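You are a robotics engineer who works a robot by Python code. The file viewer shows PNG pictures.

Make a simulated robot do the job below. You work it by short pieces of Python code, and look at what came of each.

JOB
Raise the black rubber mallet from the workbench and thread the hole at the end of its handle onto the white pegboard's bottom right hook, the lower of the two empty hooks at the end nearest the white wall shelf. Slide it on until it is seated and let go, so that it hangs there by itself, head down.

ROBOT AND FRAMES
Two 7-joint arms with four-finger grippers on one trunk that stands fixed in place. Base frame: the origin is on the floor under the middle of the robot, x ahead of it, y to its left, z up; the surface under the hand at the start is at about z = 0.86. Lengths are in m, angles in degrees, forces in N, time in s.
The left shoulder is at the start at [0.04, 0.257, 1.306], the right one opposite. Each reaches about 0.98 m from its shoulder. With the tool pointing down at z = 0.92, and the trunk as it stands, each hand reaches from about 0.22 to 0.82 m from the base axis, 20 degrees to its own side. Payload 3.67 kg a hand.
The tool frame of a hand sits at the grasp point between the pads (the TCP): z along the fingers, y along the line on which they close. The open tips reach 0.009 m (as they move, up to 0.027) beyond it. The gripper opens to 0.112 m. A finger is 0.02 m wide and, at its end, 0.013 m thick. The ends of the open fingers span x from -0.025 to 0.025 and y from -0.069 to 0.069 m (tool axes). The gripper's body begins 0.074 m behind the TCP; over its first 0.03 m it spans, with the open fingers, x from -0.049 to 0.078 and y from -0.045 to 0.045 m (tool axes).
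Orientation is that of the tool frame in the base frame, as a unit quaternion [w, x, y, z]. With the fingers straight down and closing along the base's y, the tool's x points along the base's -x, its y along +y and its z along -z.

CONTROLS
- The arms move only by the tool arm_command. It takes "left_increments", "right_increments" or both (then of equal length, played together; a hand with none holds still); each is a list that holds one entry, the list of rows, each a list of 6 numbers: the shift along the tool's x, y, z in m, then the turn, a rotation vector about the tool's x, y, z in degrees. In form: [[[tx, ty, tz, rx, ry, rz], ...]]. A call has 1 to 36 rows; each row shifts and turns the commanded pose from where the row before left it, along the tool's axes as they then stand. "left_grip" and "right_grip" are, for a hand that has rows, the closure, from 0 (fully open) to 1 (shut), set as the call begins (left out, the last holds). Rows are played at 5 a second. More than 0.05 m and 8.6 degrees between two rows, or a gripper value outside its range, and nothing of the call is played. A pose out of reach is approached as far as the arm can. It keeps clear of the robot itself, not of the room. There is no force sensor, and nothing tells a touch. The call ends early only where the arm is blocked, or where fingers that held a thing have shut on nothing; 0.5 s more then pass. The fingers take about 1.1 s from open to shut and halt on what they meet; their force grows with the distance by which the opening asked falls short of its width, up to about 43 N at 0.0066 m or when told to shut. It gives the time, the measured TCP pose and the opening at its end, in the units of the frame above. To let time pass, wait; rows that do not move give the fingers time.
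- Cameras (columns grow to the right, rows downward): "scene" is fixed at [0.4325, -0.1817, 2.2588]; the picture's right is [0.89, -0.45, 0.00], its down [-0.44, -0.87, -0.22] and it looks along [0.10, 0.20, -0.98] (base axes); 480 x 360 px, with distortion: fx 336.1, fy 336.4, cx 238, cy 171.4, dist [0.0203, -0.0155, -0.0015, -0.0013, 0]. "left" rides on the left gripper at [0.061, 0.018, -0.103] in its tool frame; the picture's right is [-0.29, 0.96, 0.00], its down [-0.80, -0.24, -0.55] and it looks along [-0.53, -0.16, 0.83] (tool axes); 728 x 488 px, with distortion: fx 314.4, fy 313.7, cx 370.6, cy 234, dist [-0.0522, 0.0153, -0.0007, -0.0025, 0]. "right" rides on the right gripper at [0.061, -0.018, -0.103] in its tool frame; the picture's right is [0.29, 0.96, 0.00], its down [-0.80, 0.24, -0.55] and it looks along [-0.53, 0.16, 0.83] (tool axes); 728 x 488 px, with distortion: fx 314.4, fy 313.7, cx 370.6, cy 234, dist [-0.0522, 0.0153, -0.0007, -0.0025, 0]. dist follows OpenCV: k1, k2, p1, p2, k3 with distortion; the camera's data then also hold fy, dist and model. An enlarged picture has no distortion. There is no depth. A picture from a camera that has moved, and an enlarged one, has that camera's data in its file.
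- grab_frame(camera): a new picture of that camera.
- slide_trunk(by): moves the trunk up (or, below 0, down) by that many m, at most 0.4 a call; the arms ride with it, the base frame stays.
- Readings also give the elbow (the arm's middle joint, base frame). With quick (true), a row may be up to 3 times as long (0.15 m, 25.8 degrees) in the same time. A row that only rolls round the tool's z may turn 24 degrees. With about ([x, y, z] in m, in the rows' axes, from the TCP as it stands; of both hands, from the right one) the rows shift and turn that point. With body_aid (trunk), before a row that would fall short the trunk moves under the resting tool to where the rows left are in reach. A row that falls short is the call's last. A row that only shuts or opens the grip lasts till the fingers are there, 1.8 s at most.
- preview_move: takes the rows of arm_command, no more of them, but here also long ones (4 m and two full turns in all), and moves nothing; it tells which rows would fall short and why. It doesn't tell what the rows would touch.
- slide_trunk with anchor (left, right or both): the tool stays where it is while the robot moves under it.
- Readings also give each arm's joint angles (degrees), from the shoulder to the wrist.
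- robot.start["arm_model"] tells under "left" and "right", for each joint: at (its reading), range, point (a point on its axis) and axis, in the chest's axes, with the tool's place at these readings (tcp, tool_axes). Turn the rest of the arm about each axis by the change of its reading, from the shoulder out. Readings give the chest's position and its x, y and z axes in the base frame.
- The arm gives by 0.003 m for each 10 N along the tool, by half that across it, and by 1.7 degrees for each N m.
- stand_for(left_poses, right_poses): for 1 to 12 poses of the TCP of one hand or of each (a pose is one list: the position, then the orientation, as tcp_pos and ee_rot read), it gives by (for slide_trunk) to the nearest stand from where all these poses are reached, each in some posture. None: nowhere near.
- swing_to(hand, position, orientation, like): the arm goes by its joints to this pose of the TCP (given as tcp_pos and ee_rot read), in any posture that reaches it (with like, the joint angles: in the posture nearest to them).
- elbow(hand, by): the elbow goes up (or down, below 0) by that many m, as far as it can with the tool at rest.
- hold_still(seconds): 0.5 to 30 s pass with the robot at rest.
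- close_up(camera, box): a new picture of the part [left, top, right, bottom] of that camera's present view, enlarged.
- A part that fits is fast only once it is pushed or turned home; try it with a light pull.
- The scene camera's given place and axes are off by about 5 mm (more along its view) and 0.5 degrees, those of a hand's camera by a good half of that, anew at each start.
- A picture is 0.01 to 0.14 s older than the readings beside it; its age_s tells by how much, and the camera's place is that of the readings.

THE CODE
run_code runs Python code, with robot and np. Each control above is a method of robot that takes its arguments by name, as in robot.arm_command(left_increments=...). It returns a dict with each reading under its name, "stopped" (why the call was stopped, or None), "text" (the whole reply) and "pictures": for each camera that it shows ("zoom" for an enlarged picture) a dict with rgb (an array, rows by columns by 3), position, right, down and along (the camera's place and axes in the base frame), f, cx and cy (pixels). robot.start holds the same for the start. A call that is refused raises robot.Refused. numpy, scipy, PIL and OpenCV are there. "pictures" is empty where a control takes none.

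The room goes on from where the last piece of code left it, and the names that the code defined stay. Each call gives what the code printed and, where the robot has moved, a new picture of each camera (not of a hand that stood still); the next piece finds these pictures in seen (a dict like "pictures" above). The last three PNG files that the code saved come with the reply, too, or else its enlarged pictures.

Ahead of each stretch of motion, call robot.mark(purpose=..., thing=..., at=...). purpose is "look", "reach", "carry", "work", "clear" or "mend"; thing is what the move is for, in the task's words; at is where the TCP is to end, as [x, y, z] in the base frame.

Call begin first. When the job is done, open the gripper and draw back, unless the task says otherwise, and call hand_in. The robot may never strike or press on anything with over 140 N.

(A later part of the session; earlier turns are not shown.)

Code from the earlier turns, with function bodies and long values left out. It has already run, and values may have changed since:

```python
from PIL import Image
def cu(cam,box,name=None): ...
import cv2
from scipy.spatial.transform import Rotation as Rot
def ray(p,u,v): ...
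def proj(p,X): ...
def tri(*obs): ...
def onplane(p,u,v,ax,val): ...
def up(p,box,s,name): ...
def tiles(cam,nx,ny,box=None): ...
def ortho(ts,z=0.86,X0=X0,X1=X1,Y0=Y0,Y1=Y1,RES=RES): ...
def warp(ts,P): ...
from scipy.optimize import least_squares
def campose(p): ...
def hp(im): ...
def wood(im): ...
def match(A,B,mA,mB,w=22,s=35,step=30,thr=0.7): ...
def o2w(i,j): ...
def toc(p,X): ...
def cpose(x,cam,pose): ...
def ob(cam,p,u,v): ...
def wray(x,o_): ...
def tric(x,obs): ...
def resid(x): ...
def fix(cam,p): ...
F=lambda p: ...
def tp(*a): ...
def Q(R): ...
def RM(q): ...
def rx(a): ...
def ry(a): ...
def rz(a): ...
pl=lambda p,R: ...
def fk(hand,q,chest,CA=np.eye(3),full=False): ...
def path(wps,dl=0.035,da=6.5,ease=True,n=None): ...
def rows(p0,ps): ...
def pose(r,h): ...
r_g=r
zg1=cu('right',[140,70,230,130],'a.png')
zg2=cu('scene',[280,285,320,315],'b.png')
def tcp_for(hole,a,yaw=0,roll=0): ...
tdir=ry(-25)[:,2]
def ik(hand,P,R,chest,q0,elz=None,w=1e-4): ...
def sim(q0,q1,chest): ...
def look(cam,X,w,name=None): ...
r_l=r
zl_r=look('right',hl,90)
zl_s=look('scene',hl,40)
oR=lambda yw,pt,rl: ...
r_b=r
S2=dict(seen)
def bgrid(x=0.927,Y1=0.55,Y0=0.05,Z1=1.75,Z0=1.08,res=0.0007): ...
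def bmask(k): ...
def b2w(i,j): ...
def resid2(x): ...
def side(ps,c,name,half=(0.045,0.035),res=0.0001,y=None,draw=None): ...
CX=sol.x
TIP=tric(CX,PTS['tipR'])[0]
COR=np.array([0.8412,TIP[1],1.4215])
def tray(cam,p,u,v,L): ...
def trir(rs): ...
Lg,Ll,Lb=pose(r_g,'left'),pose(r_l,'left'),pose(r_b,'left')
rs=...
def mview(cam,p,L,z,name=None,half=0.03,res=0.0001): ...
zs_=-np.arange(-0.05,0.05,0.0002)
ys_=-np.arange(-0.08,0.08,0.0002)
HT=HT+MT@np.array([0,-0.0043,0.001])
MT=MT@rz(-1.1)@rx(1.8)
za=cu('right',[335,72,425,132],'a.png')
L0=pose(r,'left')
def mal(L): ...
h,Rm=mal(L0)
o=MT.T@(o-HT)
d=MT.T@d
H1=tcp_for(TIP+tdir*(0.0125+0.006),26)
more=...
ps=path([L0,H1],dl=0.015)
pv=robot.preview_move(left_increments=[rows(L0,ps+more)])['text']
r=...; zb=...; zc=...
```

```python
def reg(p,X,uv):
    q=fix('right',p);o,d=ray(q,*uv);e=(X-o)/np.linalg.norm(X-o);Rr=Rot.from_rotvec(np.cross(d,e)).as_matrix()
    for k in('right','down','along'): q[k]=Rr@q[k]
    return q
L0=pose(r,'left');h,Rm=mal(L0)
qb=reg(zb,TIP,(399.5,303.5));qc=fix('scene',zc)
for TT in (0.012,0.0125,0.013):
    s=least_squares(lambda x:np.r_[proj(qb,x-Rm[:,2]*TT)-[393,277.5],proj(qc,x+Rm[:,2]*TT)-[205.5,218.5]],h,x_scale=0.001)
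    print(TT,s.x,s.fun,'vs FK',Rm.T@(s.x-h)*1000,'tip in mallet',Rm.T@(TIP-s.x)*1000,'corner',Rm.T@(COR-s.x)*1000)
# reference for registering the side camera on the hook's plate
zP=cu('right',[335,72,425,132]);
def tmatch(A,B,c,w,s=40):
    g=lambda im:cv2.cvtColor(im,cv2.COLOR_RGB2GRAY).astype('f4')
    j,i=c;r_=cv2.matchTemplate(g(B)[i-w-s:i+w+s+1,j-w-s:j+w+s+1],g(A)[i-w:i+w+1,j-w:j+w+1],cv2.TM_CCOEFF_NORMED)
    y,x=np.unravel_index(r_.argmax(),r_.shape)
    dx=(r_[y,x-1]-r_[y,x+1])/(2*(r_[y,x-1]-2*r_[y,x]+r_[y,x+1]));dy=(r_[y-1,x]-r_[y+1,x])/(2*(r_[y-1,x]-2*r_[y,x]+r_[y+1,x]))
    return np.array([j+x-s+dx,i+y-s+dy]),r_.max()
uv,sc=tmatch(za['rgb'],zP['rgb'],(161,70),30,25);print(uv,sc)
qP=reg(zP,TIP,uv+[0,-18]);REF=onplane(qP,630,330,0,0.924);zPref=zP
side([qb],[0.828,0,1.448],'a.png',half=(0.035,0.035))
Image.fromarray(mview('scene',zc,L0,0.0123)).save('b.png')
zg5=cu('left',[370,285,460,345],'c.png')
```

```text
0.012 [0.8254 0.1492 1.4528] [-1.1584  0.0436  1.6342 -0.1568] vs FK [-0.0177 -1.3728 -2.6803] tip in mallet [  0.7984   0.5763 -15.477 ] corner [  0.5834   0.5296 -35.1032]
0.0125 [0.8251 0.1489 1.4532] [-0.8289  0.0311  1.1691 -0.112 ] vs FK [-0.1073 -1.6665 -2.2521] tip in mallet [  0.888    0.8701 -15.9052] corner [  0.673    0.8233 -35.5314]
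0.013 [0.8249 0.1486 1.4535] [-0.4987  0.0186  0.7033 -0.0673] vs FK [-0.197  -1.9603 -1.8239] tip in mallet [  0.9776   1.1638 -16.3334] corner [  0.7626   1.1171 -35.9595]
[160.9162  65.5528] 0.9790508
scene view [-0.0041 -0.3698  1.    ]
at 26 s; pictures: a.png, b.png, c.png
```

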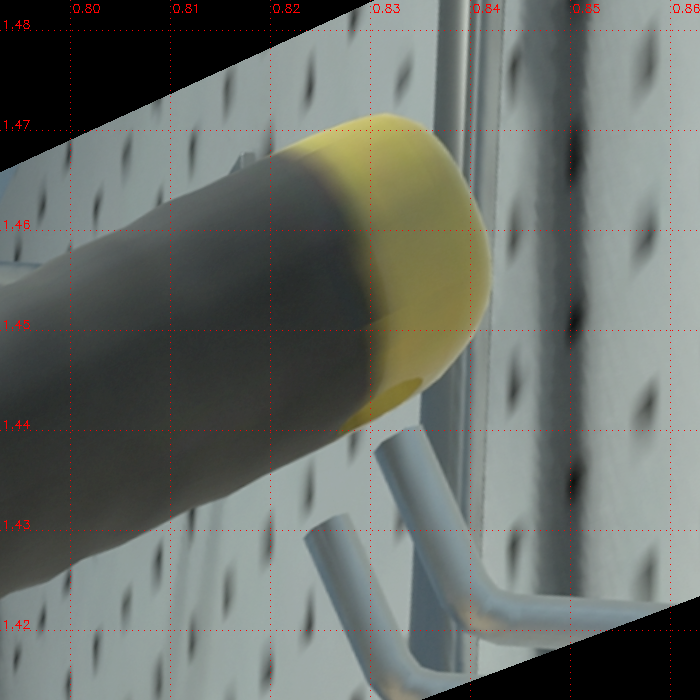

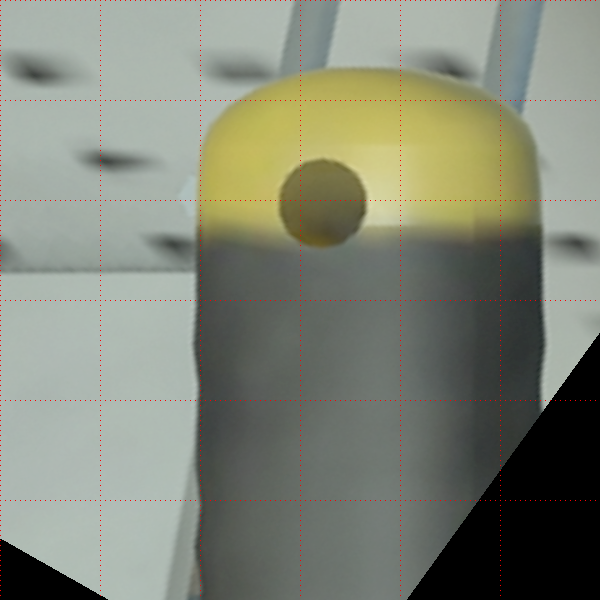

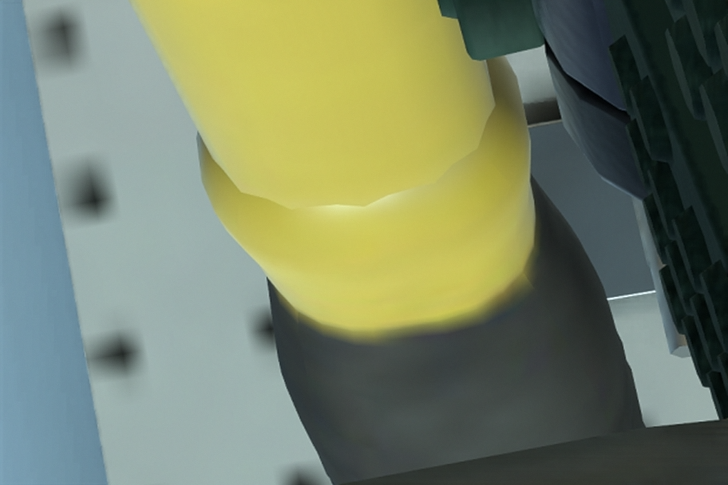

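```python
HT=HT+MT@np.array([-0.1,-1.67,-2.25])/1000
TIP=np.array([0.8329,TIP[1],1.4393]);COR=np.array([0.8412,TIP[1],1.4215])
u1=np.array([-np.sin(np.radians(25)),np.cos(np.radians(25))]);u2=np.array([np.cos(np.radians(3.3)),-np.sin(np.radians(3.3))])
tt=np.linspace(0,1,9)[:,None]
wire=np.vstack([np.linspace(18.5,3,40)[:,None]*u1,(1-tt)**2*3*u1+tt**2*3*u2,np.linspace(3,50,100)[:,None]*u2])
def clr(a,cx,cz,Tt=11.8,Tb=12.6,Rh=4.5):
    c,s=np.cos(np.radians(a)),np.sin(np.radians(a));x=wire@[c,s]+cx;z=wire@[-s,c]+cz
    def sd(dx,dz): return np.hypot(np.maximum(dx,0),np.maximum(dz,0))+np.minimum(np.maximum(dx,dz),0)
    return min(sd(Rh-x,abs(z)-Tt).min(),sd(x+Rh,abs(z)-Tb).min())-2.4
for cz in range(-18,20,2):
    b=max((clr(a,cx,cz),a,cx) for a in range(20,92) for cx in np.arange(-5,2,0.25));print(cz,np.round(b,2))
def at(a,cx,cz,cy=0,yaw=0,roll=0):
    Rm=rz(yaw)@ry(-a)@rx(roll);return tcp_for(COR-Rm@np.array([cx,cy,cz])/1000,a,yaw,roll)
def state(L):
    h,Rm=mal(L);c=Rm.T@(COR-h)*1000
    return np.round([np.degrees(np.arctan2(Rm[2,0],Rm[0,0])),c[0],c[2],c[1]],1),np.round(np.degrees(Rm[1,[0,2]]),1)
def outline(L):
    h,Rm=mal(L);t=np.linspace(0,2*np.pi,40)
    return [h+np.stack([0.0045*np.cos(t),0.0045*np.sin(t),s*(0.0125-0.0004*np.cos(t))],1)@Rm.T for s in(-1,1)]
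def check(r,boxr=[310,52,400,112],boxs=[297,48,337,78]):
    global zb,zc,qb,qc,zg
    L=pose(r,'left');print('cmd',state(CMD),'read',state(L),r['stopped'],r['left_gripper_width'],r['left_joint angles'])
    zP=cu('right',[335,72,425,132]);uv,sc=tmatch(zPref['rgb'],zP['rgb'],(630,330),55,35)
    q=fix('right',zP);o,d=ray(q,*uv);e=(REF-o)/np.linalg.norm(REF-o);Rr=Rot.from_rotvec(np.cross(d,e)).as_matrix() if sc>0.7 else np.eye(3)
    zb=cu('right',boxr);qb=fix('right',zb)
    for k in('right','down','along'): qb[k]=Rr@qb[k]
    zc=cu('scene',boxs);qc=fix('scene',zc)
    zg=cu('left',[370,285,460,345]);sl=tmatch(zg5['rgb'],zg['rgb'],(370,290),110,70);print('reg',uv-[630,330],round(sc,2),'slip px',sl[0]-[370,290],round(sl[1],2))
    ims=[]
    for q in(qb,qc):
        im=(255*(q['rgb']/255.)**0.7).astype(np.uint8)
        for ring in outline(L):
            for X in ring[::2]:
                u,v=proj(q,X);cv2.circle(im,(int(round(u)),int(round(v))),1,(255,0,0),-1)
        for X in(TIP,COR):
            u,v=proj(q,X);cv2.circle(im,(int(round(u)),int(round(v))),2,(0,255,255),-1)
        ims.append(im)
    Image.fromarray(ims[0]).save('a.png');Image.fromarray(ims[1]).save('b.png')
CMD=pose(r,'left');print(state(CMD))
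def go(ps,**k):
    global CMD,r
    r=robot.arm_command(left_increments=[rows(CMD,ps)],**k);CMD=ps[-1];return r
ps=[at(26,0,-34.5),at(26,0,-33),at(26,0,-31),at(26.5,-0.1,-28),at(27,-0.2,-25),at(28,-0.4,-22),at(28,-0.4,-21)]
robot.mark(purpose='work',thing="mallet handle's hole onto the bottom right hook",at=ps[-1][0].tolist())
go(ps);check(r)
```

```text
-18 [ 2.1 25.   0. ]
-16 [ 2.1 25.   0. ]
-14 [ 1.84 26.   -0.25]
-12 [ 1.09 32.   -1.25]
-10 [ 0.34 37.   -2.25]
-8 [-0.19 40.   -2.75]
-6 [-0.67 44.   -3.25]
-4 [-0.98 48.   -3.75]
-2 [-1.13 52.   -4.  ]
0 [-1.19 56.   -4.  ]
2 [-1.13 60.   -4.  ]
4 [-0.93 64.   -3.75]
6 [-0.74 68.   -3.5 ]
8 [-0.33 72.   -3.  ]
10 [ 0.27 77.   -2.25]
12 [ 0.96 81.   -1.25]
14 [ 1.83 86.   -0.25]
16 [ 1.95 87.    0.  ]
18 [ 1.94 87.    0.  ]
(array([ 25.8,   0.7, -35.5,   0.8]), array([-0.2, -0.1]))
cmd (array([ 28. ,  -0.4, -21. ,  -0. ]), array([0., 0.])) read (array([ 28. ,  -1.6, -20.5,   0. ]), array([ 0.1, -0. ])) None 0.0226 [148.1, 13.3, -104.0, 40.9, -72.6, 90.6, -153.1]
reg [ 0.1179 -0.8535] 1.0 slip px [ 0.1942 -0.4129] 0.98
at 28 s; pictures: scene, left, a.png, b.png
```

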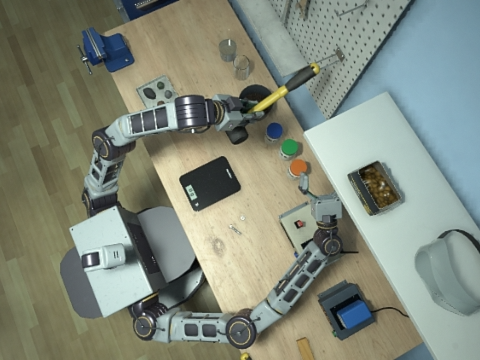

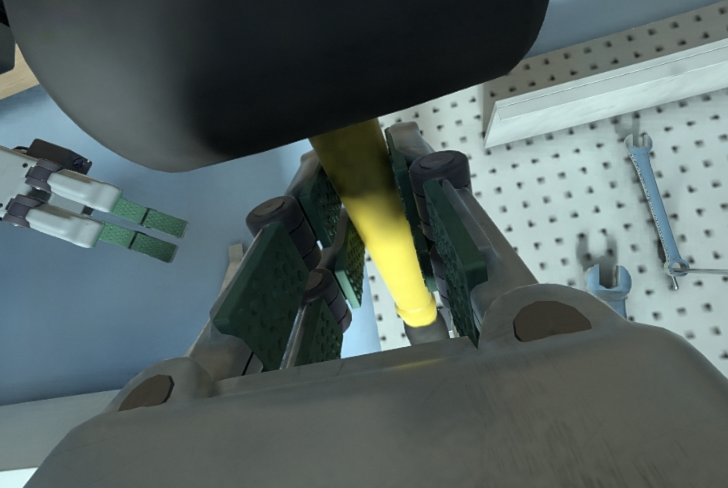

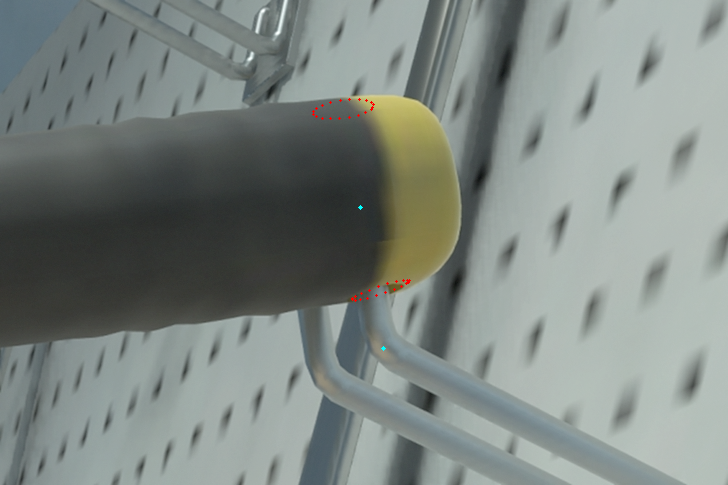

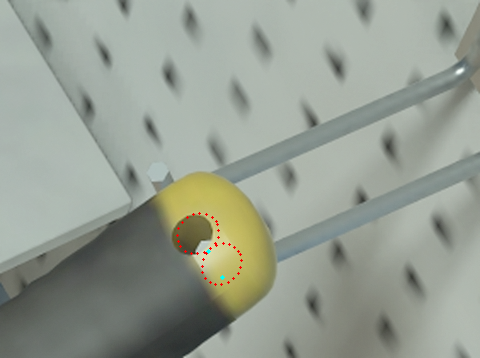

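```python
_outline=outline
def outline(L): return _outline(CMD)
TB=np.array([(-21,28,-0.4),(-14,29,-0.6),(-12,32,-1.25),(-10,36.5,-2.2),(-8,40,-2.75),(-6,44,-3.25),(-4,48,-3.7),(-2,52,-3.95),(0,56,-4),(2,60,-3.95),(4,64,-3.75),(6,68,-3.45),(8,72,-3),(10,76.5,-2.3),(12,80,-1.4),(14,82,-0.8),(20,84,-0.9)])
def atz(cz,**k): return at(np.interp(cz,TB[:,0],TB[:,1]),np.interp(cz,TB[:,0],TB[:,2]),cz,**k)
ps=[atz(c) for c in (-19,-17,-15,-13.5,-12.5,-11.5,-10.5,-9.5,-8.5,-7.5,-6.5,-5.5,-5)]
robot.mark(purpose='work',thing="mallet handle's hole round the hook's bend",at=ps[-1][0].tolist())
go(ps);check(r)
```

```text
cmd (array([46. , -3.5, -5. , -0. ]), array([0., 0.])) read (array([ 47. ,  -5.3, -22.7,  -1.5]), array([0.4, 0.2])) None 0.0226 [149.4, 29.1, -110.1, 74.9, -87.7, 65.2, -133.1]
reg [14.8953 12.0665] 0.99 slip px [-11.1633 -69.5003] 0.96
at 31 s; pictures: scene, left, a.png, b.png
```

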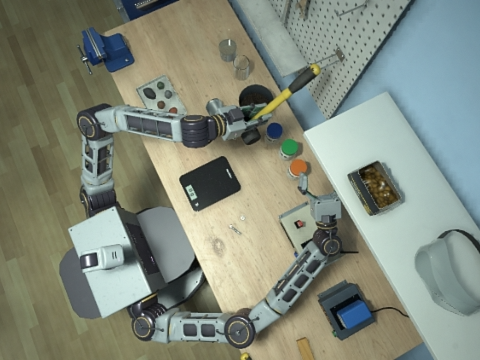

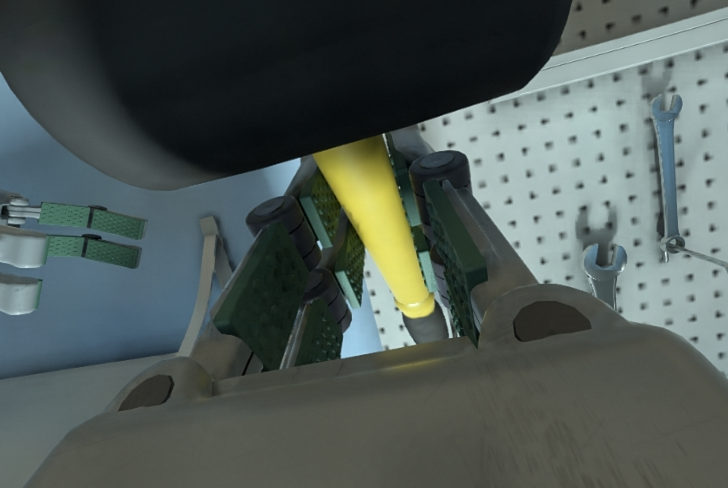

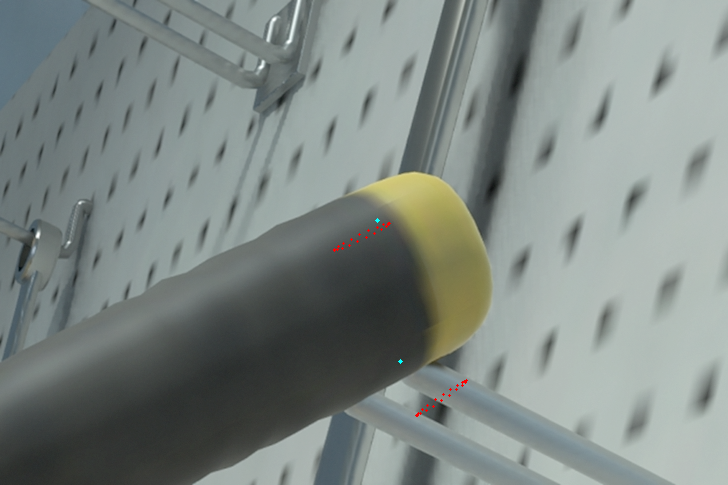

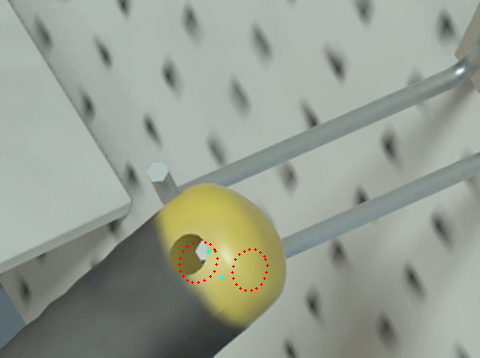

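```python
print(r['text']);print(CMD[0],np.array(Q(CMD[1])))
g=robot.grab_frame(camera='left');print(g['text']);print(g['pictures']['left']['position'],seen['left']['position'],CMD[0]+CMD[1]@[0.061,0.018,-0.103],pose(r,'left')[0]+pose(r,'left')[1]@[0.061,0.018,-0.103])
print(fk('left',r['left_joint angles'],np.array(r['chest position']),np.array(r['chest axes']).T)[0])
Image.fromarray(robot.grab_frame(camera='right')['pictures']['right']['rgb']).save('a.png')
_=cu('right',[310,52,400,112],'b.png');_=cu('scene',[60,40,340,250],'c.png')
```

```text
clock: 31.1
left_tcp_pos: [0.6753, 0.1514, 1.2977]
left_ee_rot: [0.539, 0.002, 0.842, -0.018]
left_gripper_width: 0.0226
left_joint angles: [149.4, 29.1, -110.1, 74.9, -87.7, 65.2, -133.1]
left_elbow: [0.2121, 0.4016, 1.2083]
right_tcp_pos: [0.7633, -0.0963, 1.2819]
right_ee_rot: [-0.504, 0.42, 0.288, 0.697]
right_gripper_width: 0.1118
right_joint angles: [111.2, 30.3, -92.3, 53.3, 33.5, 43.5, -93.1]
right_elbow: [0.3365, -0.4056, 1.0514]
left joints allow a turn about the tool's z of: [30.0, -310.0]
trunk travel left (down, up): [-0.057, 0.457]
chest position: [0.0017, 0.0006, 0.9347]
chest axes: [[1.0, 0.0003, -0.0011], [-0.0003, 1.0, 0.0002], [0.0011, -0.0002, 1.0]]
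[0.6846 0.1511 1.287 ] [ 0.5316  0.0045  0.8468 -0.0157]
taken
[0.5577 0.1727 1.2833] [0.5577 0.1727 1.2833] [0.5658 0.1718 1.2764] [0.5567 0.1718 1.2849]
[0.6704 0.1508 1.3   ]
at 31 s; pictures: a.png, b.png, c.png
```

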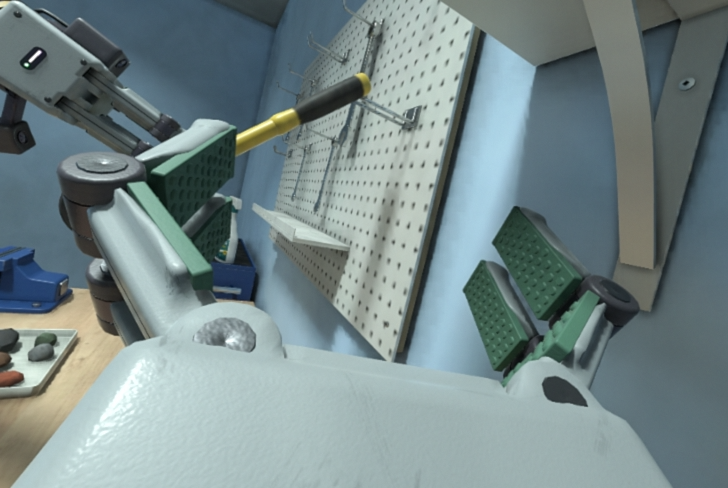

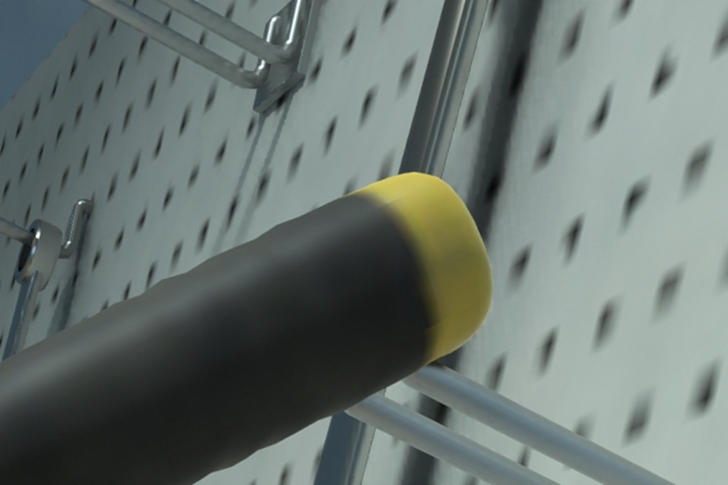

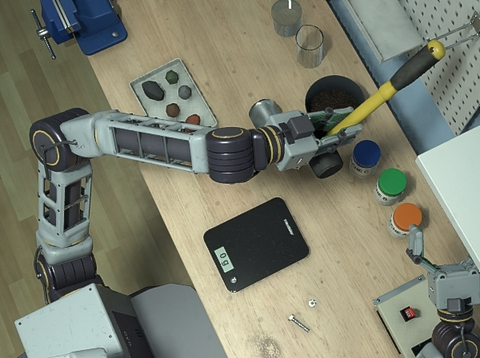

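```python
from scipy.ndimage import map_coordinates, gaussian_filter
def pj(p,X):
    Qq=np.asarray(X)-p['position'];a=Qq@p['along'];return np.stack([p['f']*(Qq@p['right'])/a+p['cx'],p['f']*(Qq@p['down'])/a+p['cy']],-1)
def samp(p,X):
    uv=pj(p,X);im=p['rgb'].astype('f4')
    return np.stack([map_coordinates(im[...,k],[uv[...,1],uv[...,0]],order=1,mode='nearest') for k in range(3)],-1)
def edges(q,h,Rm,xs,b,w=0.009):
    out=[]
    for x in xs:
        e=[]
        for sg in(-1,1):
            zz=sg*np.arange(b-w,b+w,0.0001);I=samp(q,h+x*Rm[:,0]+zz[:,None]*Rm[:,2])
            sig=np.log(I.mean(1)+10) if x>-0.085 else (I[:,2]-I[:,0])/(I.mean(1)+10)
            gq=gaussian_filter(sig,2,order=1);e.append(zz[gq.argmax()])
        out.append((x,e[0],e[1]))
    return np.array(out)
def rim(q,h,Rm,w=0.004):
    t=np.linspace(0,2*np.pi,36,endpoint=False);c=np.stack([np.cos(t),np.sin(t),0*t],1)@Rm.T
    g=np.arange(-w,w,0.0001);A,B_=np.meshgrid(g,g,indexing='ij');C=h+0.0125*Rm[:,2]+A[...,None]*Rm[:,0]+B_[...,None]*Rm[:,1]
    sc=np.sqrt(np.linalg.norm(samp(q,C[:,:,None]+0.0048*c)-samp(q,C[:,:,None]+0.0040*c),axis=-1)).mean(-1)
    return C[np.unravel_index(sc.argmax(),sc.shape)]
def shots(h,Rm):
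    zP=cu('right',[335,72,425,132]);uv,sc=tmatch(zPref['rgb'],zP['rgb'],(630,330),55,35)
    q=fix('right',zP);o,d=ray(q,*uv);e=(REF-o)/np.linalg.norm(REF-o);Rr=Rot.from_rotvec(np.cross(d,e)).as_matrix() if sc>0.7 else np.eye(3)
    out=[]
    for X,w in((h-0.01*Rm[:,0],100),(h-0.12*Rm[:,0],100)):
        q=fix('right',look('right',X,w))
        for k in('right','down','along'): q[k]=Rr@q[k]
        out.append(q)
    return out+[fix('scene',look('scene',h,40))],uv-[630,330]
def measure(h,Rm,sh=None,far=(-0.125,-0.13,-0.135,-0.14)):
    (q1,q2,q3),rg=sh or shots(h,Rm)
    for it in range(4):
        w=0.009 if it==0 else 0.003
        E1=edges(q1,h,Rm,np.arange(-0.014,-0.032,-0.002),0.0135,w);E2=edges(q2,h,Rm,far,0.008,min(w,0.0075))
        z1,z2=np.median(E1[:,1:].mean(1)),np.median(E2[:,1:].mean(1));x1,x2=E1[:,0].mean(),E2[:,0].mean()
        sl=(z1-z2)/(x1-x2);h=h+Rm[:,2]*(z1-sl*x1);Rm=Rm@ry(-np.degrees(sl))
        h=rim(q3,h,Rm,0.005 if it==0 else 0.002)-0.0125*Rm[:,2]
    ims=[]
    t=np.linspace(0,2*np.pi,20)
    for q,E in((q1,E1),(q2,E2),(q3,None)):
        im=(255*(q['rgb']/255.)**0.7).astype(np.uint8)
        P=[h+np.stack([0.0045*np.cos(t),0.0045*np.sin(t),s*(0.0125-0.0004*np.cos(t))],1)@Rm.T for s in((-1,1) if E is not None else (1,))]
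        if E is not None: P+=[h+E[:,:1]*Rm[:,0]+E[:,k:k+1]*Rm[:,2] for k in(1,2)]
        for u,v in pj(q,np.vstack(P)): cv2.circle(im,(int(round(u)),int(round(v))),1,(255,0,0),-1)
        for u,v in pj(q,[TIP,COR]): cv2.circle(im,(int(round(u)),int(round(v))),2,(0,255,255),-1)
        ims.append(im)
    for im,n in zip(ims,'abc'): Image.fromarray(im).save(n+'.png')
    c=Rm.T@(COR-h)*1000;a=np.degrees(np.arctan2(Rm[2,0],Rm[0,0]))
    print('VIS a %.1f cx %.1f cz %.1f cy %.1f'%(a,c[0],c[2],c[1]),'tip',np.round(Rm.T@(TIP-h)*1000,1),'clr %.1f'%clr(a,c[0],c[2]),'thick',np.round([np.median(E1[:,2]-E1[:,1])*1000,np.median(E2[:,2]-E2[:,1])*1000],1),'reg',np.round(rg,1))
    return h,Rm
hv,Rv=measure(*mal(at(43.5,-3,-12)))
L=pose(r,'left');print('in hand: dH',MT.T@(L[1].T@(hv-L[0])-HT)*1000,'drot',np.degrees(Rot.from_matrix(MT.T@L[1].T@Rv).as_rotvec()))
zg=cu('left',[370,285,460,345]);print(tmatch(zg5['rgb'],zg['rgb'],(370,290),80,110),zg['f'])
```

```text
VIS a 42.9 cx -3.3 cz -10.7 cy -0.8 tip [ 2.7 -0.8  8. ] clr -0.5 thick [26.  18.2] reg [14.9 12.1]
in hand: dH [ -1.2726  -0.7619 -12.282 ] drot [ 0.1959  4.1522 -0.3579]
(array([357.2643, 220.1565]), np.float32(0.9838132)) 2482.7
at 31 s; pictures: a.png, b.png, c.png
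```

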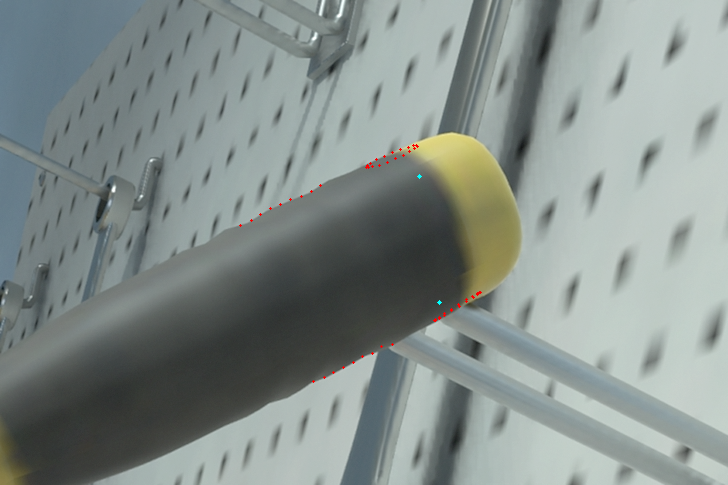

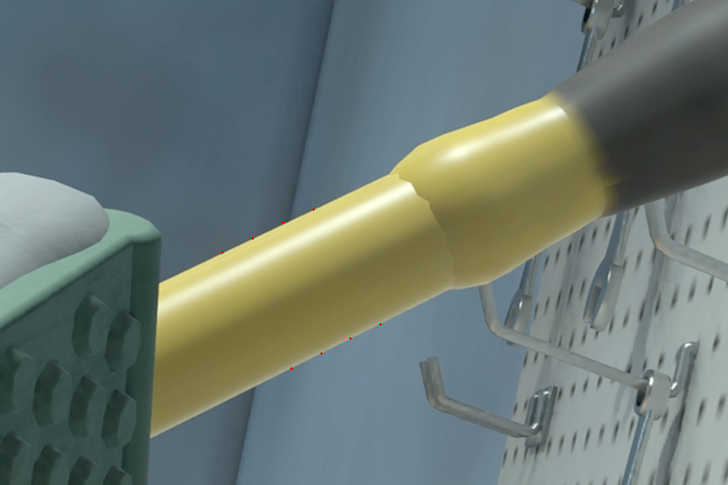

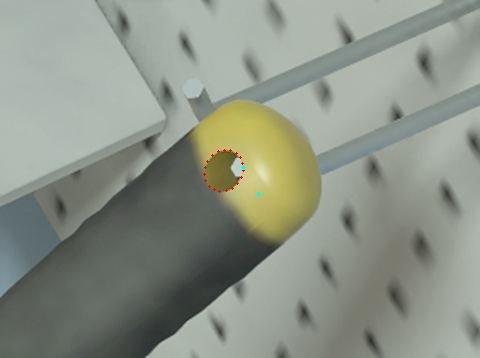

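```python
def blend(A,B,t): return A[0]+(B[0]-A[0])*t,Rot.from_rotvec(Rot.from_matrix(B[1]@A[1].T).as_rotvec()*t).as_matrix()@A[1]
def report():
    L=pose(r,'left')
    zg=cu('left',[370,285,460,345]);sl=tmatch(zg5['rgb'],zg['rgb'],(370,290),80,110)
    print('defl mm (mallet axes)',np.round(Rv.T@(L[0]-CMD[0])*1000,1),'deg',np.round(Rv.T@np.degrees(Rot.from_matrix(L[1]@CMD[1].T).as_rotvec()),1),'chest',r['chest position'],r['chest axes'][0][2],r['stopped'],r['left_gripper_width'],r['left_joint angles'])
    print('in hand: dH',np.round(MT.T@(L[1].T@(hv-L[0])-HT)*1000,1),'drot',np.round(np.degrees(Rot.from_matrix(MT.T@L[1].T@Rv).as_rotvec()),1),'slip px',np.round(sl[0]-[370,290],1))
L=pose(r,'left');C0=CMD
ps=[blend(C0,L,t) for t in (0.25,0.55,0.8,0.9)]
robot.mark(purpose='mend',thing="mallet handle's hole binding on the hook's tip",at=ps[-1][0].tolist())
go(ps);hv,Rv=measure(hv,Rv);report()
```

```text
VIS a 42.2 cx -3.0 cz -10.7 cy -0.8 tip [ 2.7 -0.8  8.1] clr -0.3 thick [26.1 18.2] reg [2.1 2.3]
defl mm (mallet axes) [ 0.7 -1.1  3.6] deg [-0.   0.3  0. ] chest [0.0044, 0.0001, 0.9348] -0.0038 None 0.0226 [149.8, 29.2, -109.7, 74.7, -87.1, 66.1, -133.5]
in hand: dH [ -2.    0.4 -13. ] drot [ 0.2  4.4 -0.3] slip px [-13.1 -72.1]
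at 32 s; pictures: scene, a.png, b.png, c.png
```

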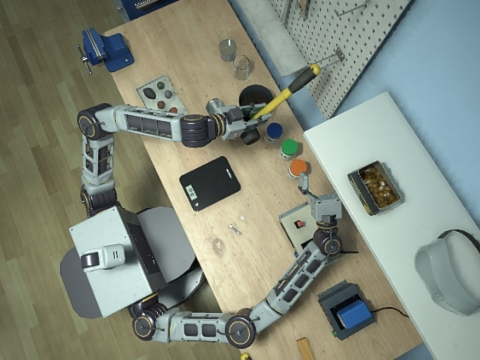

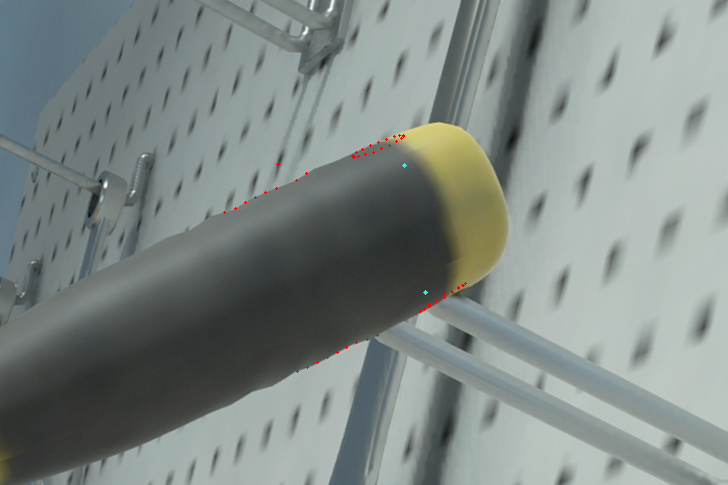

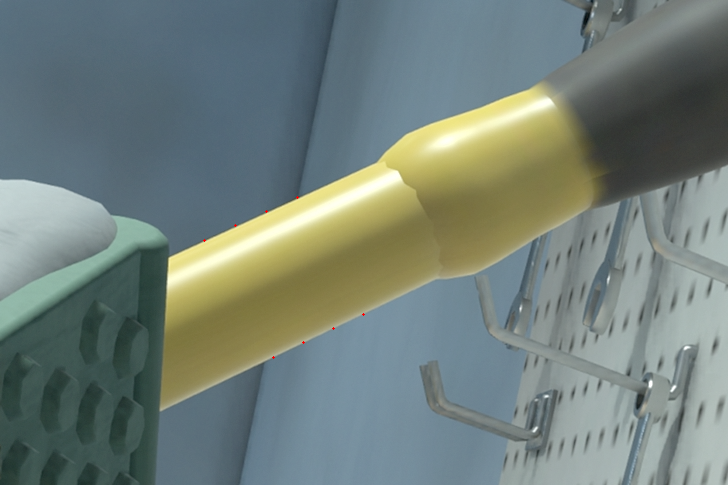

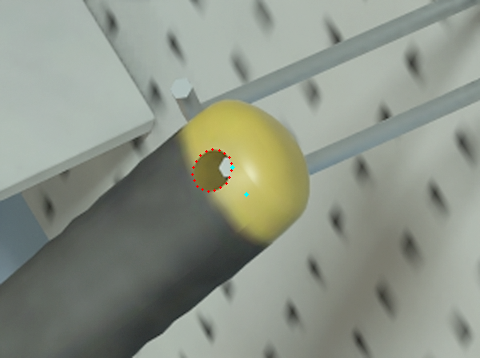

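```python
HT0,MT0=HT.copy(),MT.copy()
HT=HT+MT@np.array([-1.6,-0.2,-12.8])/1000;MT=MT@ry(4.3)
print(state(CMD))
ps=[at(41.5,-2.9,-10.7),at(40,-2.6,-10.5),at(38.5,-2.4,-10),at(38,-2.4,-8.5),at(38,-2.4,-7),at(38,-2.5,-6)]
robot.mark(purpose='work',thing="mallet handle's hole round the hook's bend",at=ps[-1][0].tolist())
go(ps);hv,Rv=measure(*mal(at(39,-2.4,-9)));report()
```

```text
(array([42.6, -2.9, -8.4, -1.2]), array([0.3, 0.2]))
VIS a 38.3 cx -2.4 cz -6.6 cy -0.0 tip [ 2.1  0.  12.5] clr -1.7 thick [26.1 18.2] reg [3.3 2.4]
defl mm (mallet axes) [-1.1  0.5 -1.3] deg [-0.2 -0.2  0. ] chest [0.0041, -0.0, 0.9349] -0.0051 None 0.0226 [149.5, 27.2, -108.1, 70.0, -83.2, 70.7, -137.5]
in hand: dH [ 1.  -0.6  1. ] drot [ 0.2 -0.1 -0. ] slip px [-13.5 -70.6]
at 34 s; pictures: scene, left, a.png, b.png, c.png
```

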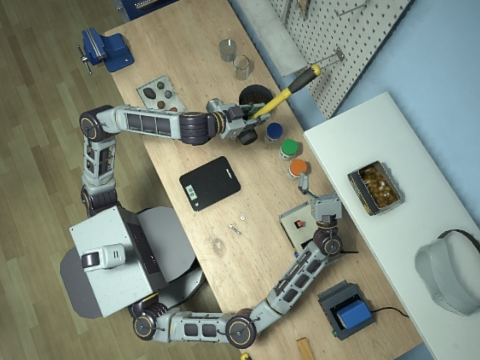

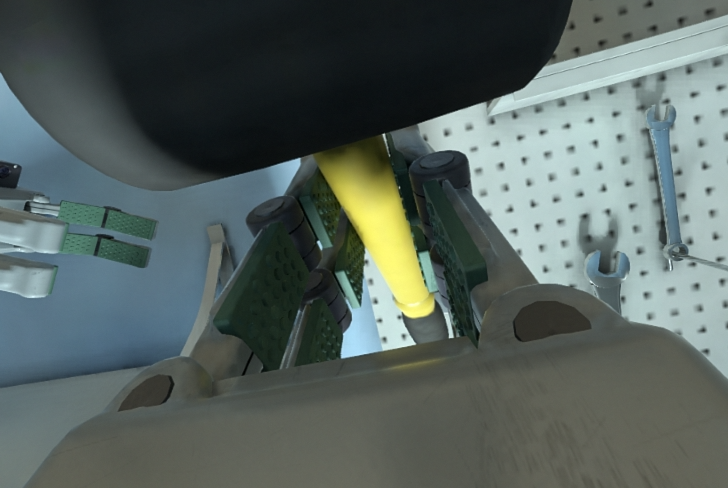

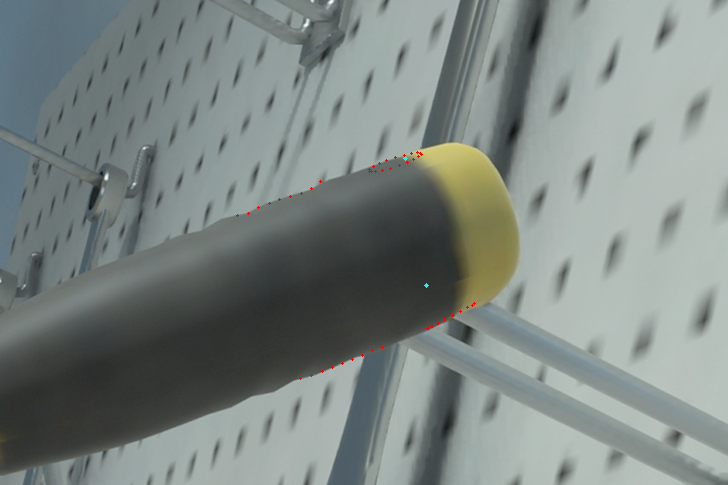

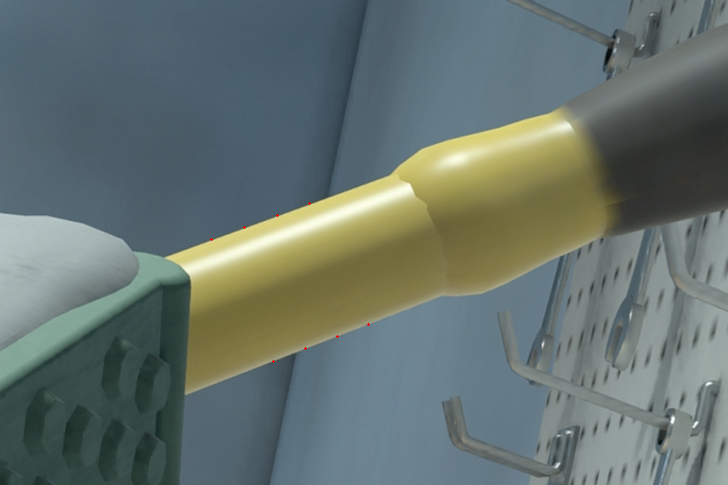

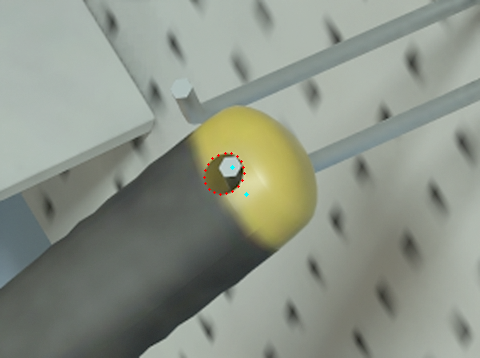

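```python
ps=[at(38.5,-2.5,-5),at(39.2,-2.6,-3.7),at(40,-2.6,-2.4),at(41,-2.7,-1)]
robot.mark(purpose='work',thing="mallet handle's hole round the hook's bend",at=ps[-1][0].tolist())
go(ps);hv,Rv=measure(*mal(at(41.5,-2.7,-4)));report()
```

```text
VIS a 42.5 cx -2.6 cz -5.7 cy -0.2 tip [ 3.3 -0.2 13. ] clr -1.5 thick [26.  18.2] reg [ 0.9 -1.2]
defl mm (mallet axes) [-1.3  0.3 -0.4] deg [-0.1 -0.5 -0.2] chest [0.0041, -0.0001, 0.935] -0.005 None 0.0226 [150.0, 29.1, -110.5, 74.6, -86.3, 65.8, -134.3]
in hand: dH [1.  0.5 3.5] drot [ 0.1 -1.   0.2] slip px [-10.7 -57.5]
at 35 s; pictures: scene, left, a.png, b.png, c.png
```

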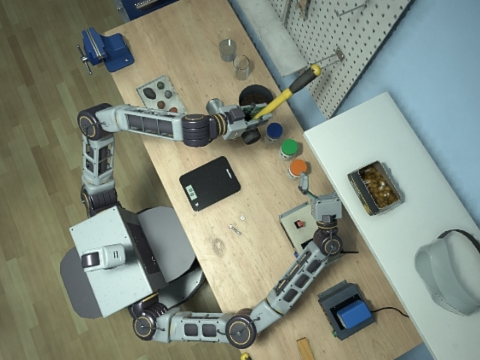

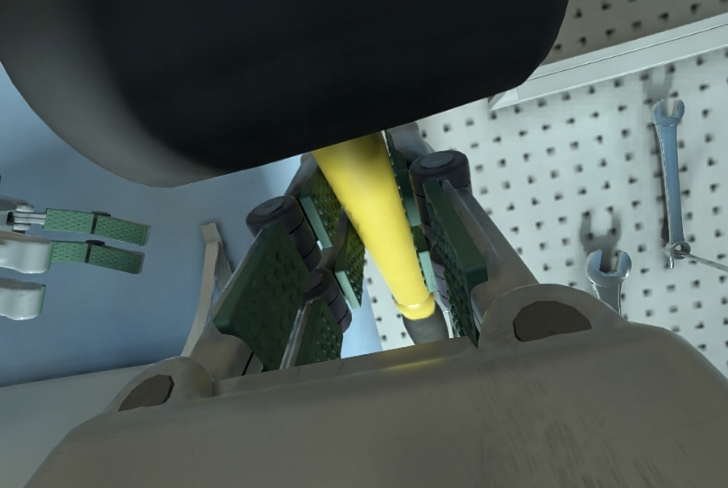

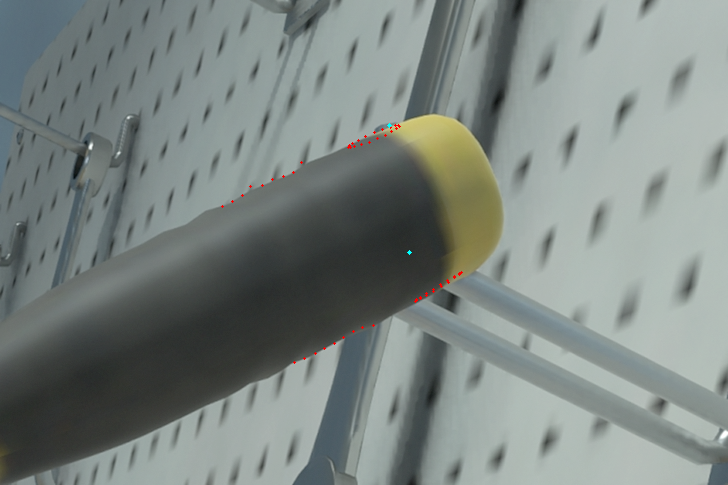

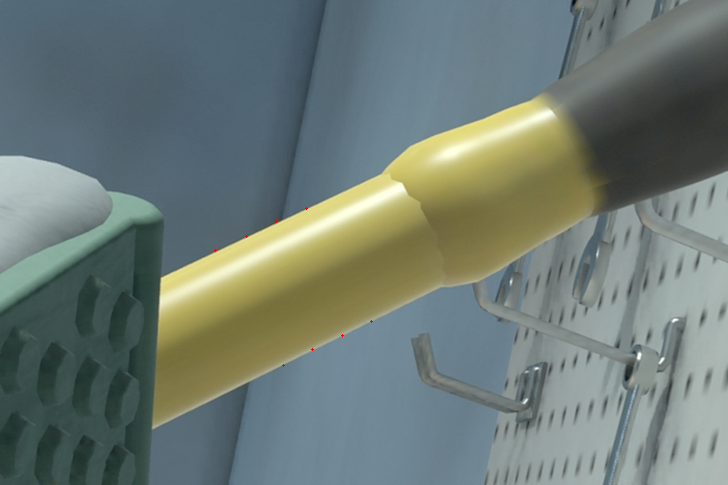

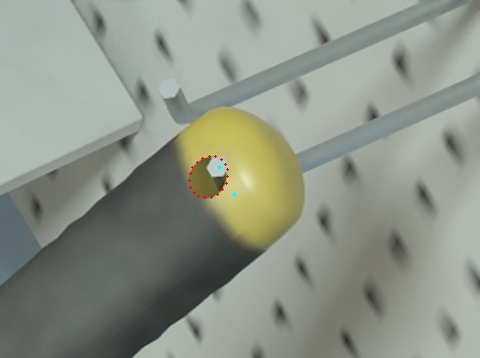

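```python
HT1,MT1,SL1=HT.copy(),MT.copy(),-70.6
def upd():
    global HT,MT
    zg=cu('left',[370,285,460,345]);d=tmatch(zg5['rgb'],zg['rgb'],(370,290),80,110)[0][1]-290-SL1
    HT=HT1+MT1@np.array([0,0,0.00018*d]);MT=MT1@ry(-0.057*d);print('cmd now',state(CMD))
upd()
ps=[at(42.5,-3.3,-3.2),at(43.3,-3.6,-3),at(44.2,-3.8,-2.6),at(45,-3.9,-2.2)]
robot.mark(purpose='work',thing="mallet handle's hole round the hook's bend",at=ps[-1][0].tolist())
go(ps);hv,Rv=measure(*mal(at(45.5,-3.2,-4.4)));report();upd()
```

```text
cmd now (array([41.7, -2.7, -3.3, -0. ]), array([0., 0.]))
VIS a 44.9 cx -2.7 cz -5.5 cy -0.2 tip [ 3.9 -0.2 13. ] clr -1.4 thick [26.3 18.1] reg [7.1 4.4]
defl mm (mallet axes) [-1.4 -0.8  3.4] deg [0.1 0.3 0.2] chest [0.003, -0.0011, 0.9351] -0.0037 None 0.0226 [149.7, 29.9, -111.4, 77.0, -89.3, 63.1, -131.5]
in hand: dH [0.3 0.2 1. ] drot [-0.1 -0.2 -0.2] slip px [-11.4 -56.5]
cmd now (array([45.1, -3.9, -2.4, -0. ]), array([0., 0.]))
at 36 s; pictures: scene, left, a.png, b.png, c.png
```

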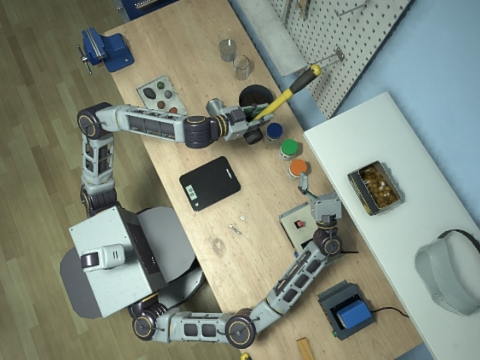

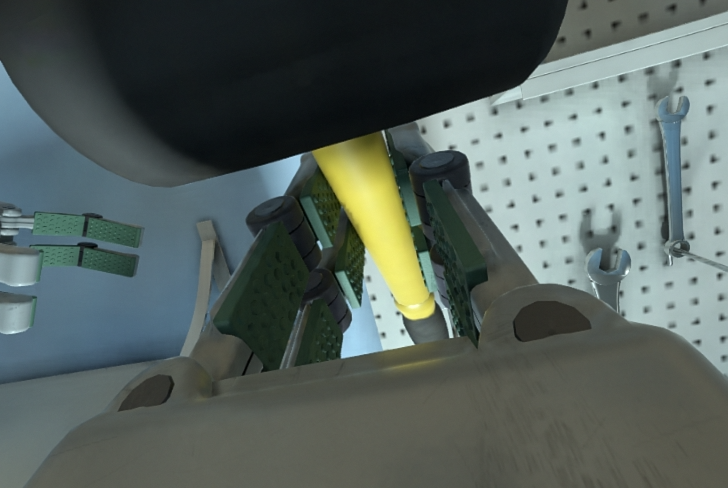

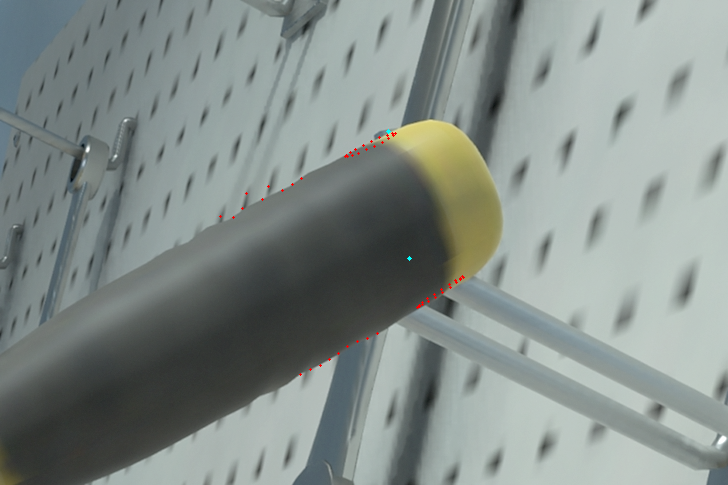

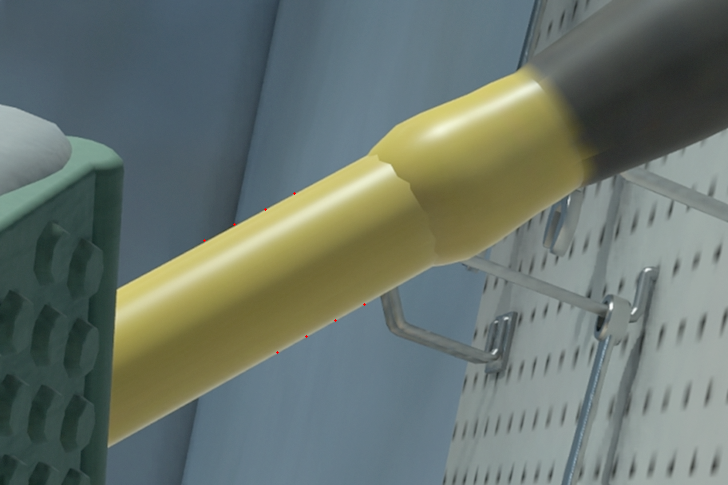

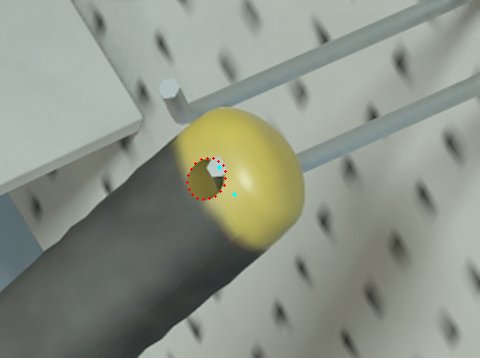

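```python
ps=[at(44,-3.0,-4.5),at(42.8,-2.2,-5.2),at(41.5,-1.8,-4.8),at(41,-1.8,-3.6),at(41,-1.8,-2.6)]
robot.mark(purpose='work',thing="mallet handle's hole round the hook's bend",at=ps[-1][0].tolist())
go(ps);hv,Rv=measure(*mal(at(41.5,-2.3,-5.4)));report();upd()
```

```text
VIS a 42.0 cx -2.6 cz -5.7 cy -0.2 tip [ 3.2 -0.2 13. ] clr -1.6 thick [26.  18.1] reg [2.4 0.4]
defl mm (mallet axes) [ 0.7  0.5 -1. ] deg [-0.4 -0.3 -0.1] chest [0.0056, -0.0002, 0.9347] -0.0054 None 0.0226 [149.7, 28.6, -109.8, 73.4, -85.4, 67.1, -135.1]
in hand: dH [-0.1  0.2  3.2] drot [ 0.4 -0.8  0.1] slip px [ -9.  -47.2]
cmd now (array([41.5, -1.9, -4.3, -0. ]), array([0., 0.]))
at 37 s; pictures: scene, left, a.png, b.png, c.png
```

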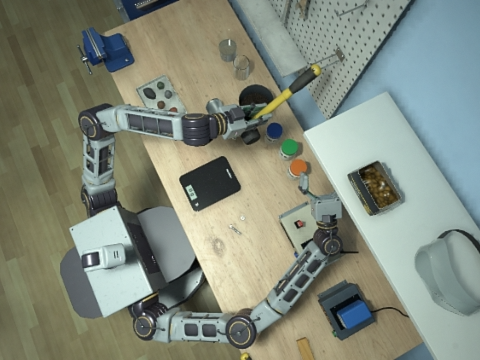

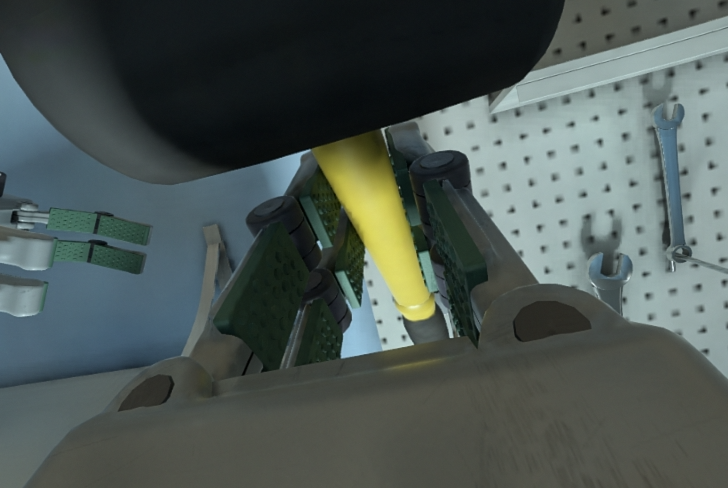

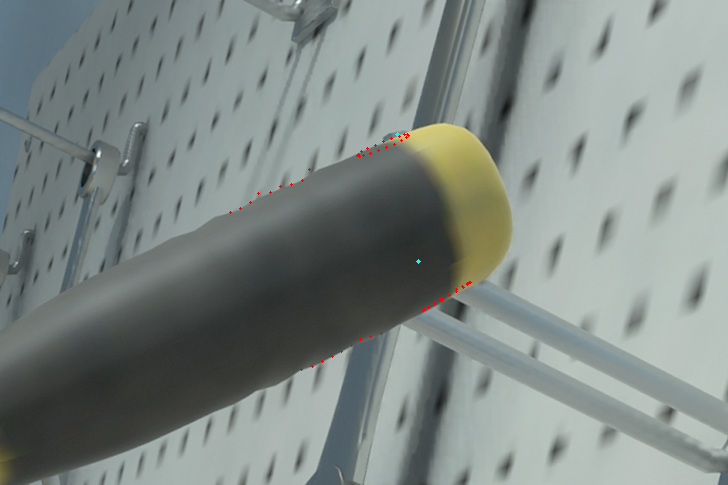

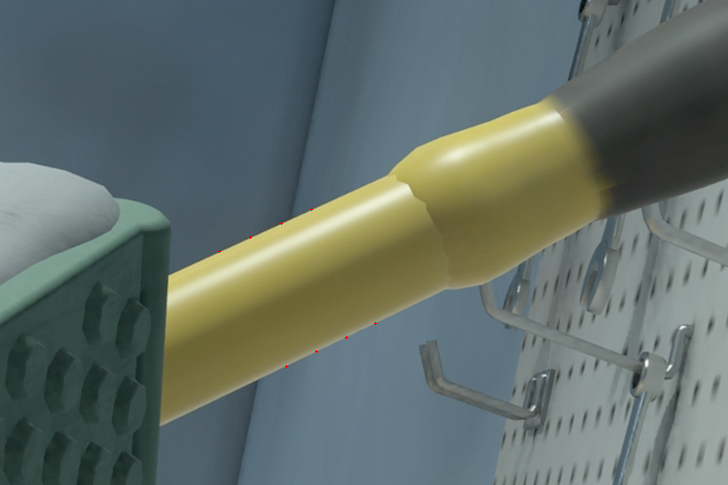

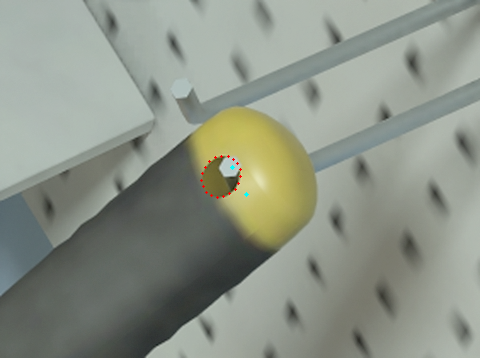

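```python
ps=[at(42,-2.3,-5.8),at(42,-2.5,-6.5,cy=1.5),at(42,-2.5,-6.5,cy=3.2),at(42,-2.5,-6.3,cy=5)]
robot.mark(purpose='work',thing="mallet handle's hole round the hook's bend",at=ps[-1][0].tolist())
go(ps);hv,Rv=measure(*mal(at(42,-2.5,-6.3,cy=2)));report();upd()
```

```text
VIS a 42.0 cx -2.5 cz -5.9 cy -0.0 tip [ 3.2 -0.  12.9] clr -1.6 thick [26.2 18.2] reg [ 4.1 -3.2]
defl mm (mallet axes) [-0.5  1.1  0. ] deg [-0.1  0.3  0.9] chest [0.0055, 0.0002, 0.9347] -0.0054 None 0.0226 [149.6, 27.9, -109.8, 73.0, -85.6, 67.4, -134.0]
in hand: dH [0.6 0.7 0.7] drot [ 0.1 -0.3 -0.9] slip px [ -8.  -43.2]
cmd now (array([42.2, -2.5, -7. ,  5. ]), array([0., 0.]))
at 39 s; pictures: scene, left, a.png, b.png, c.png
```

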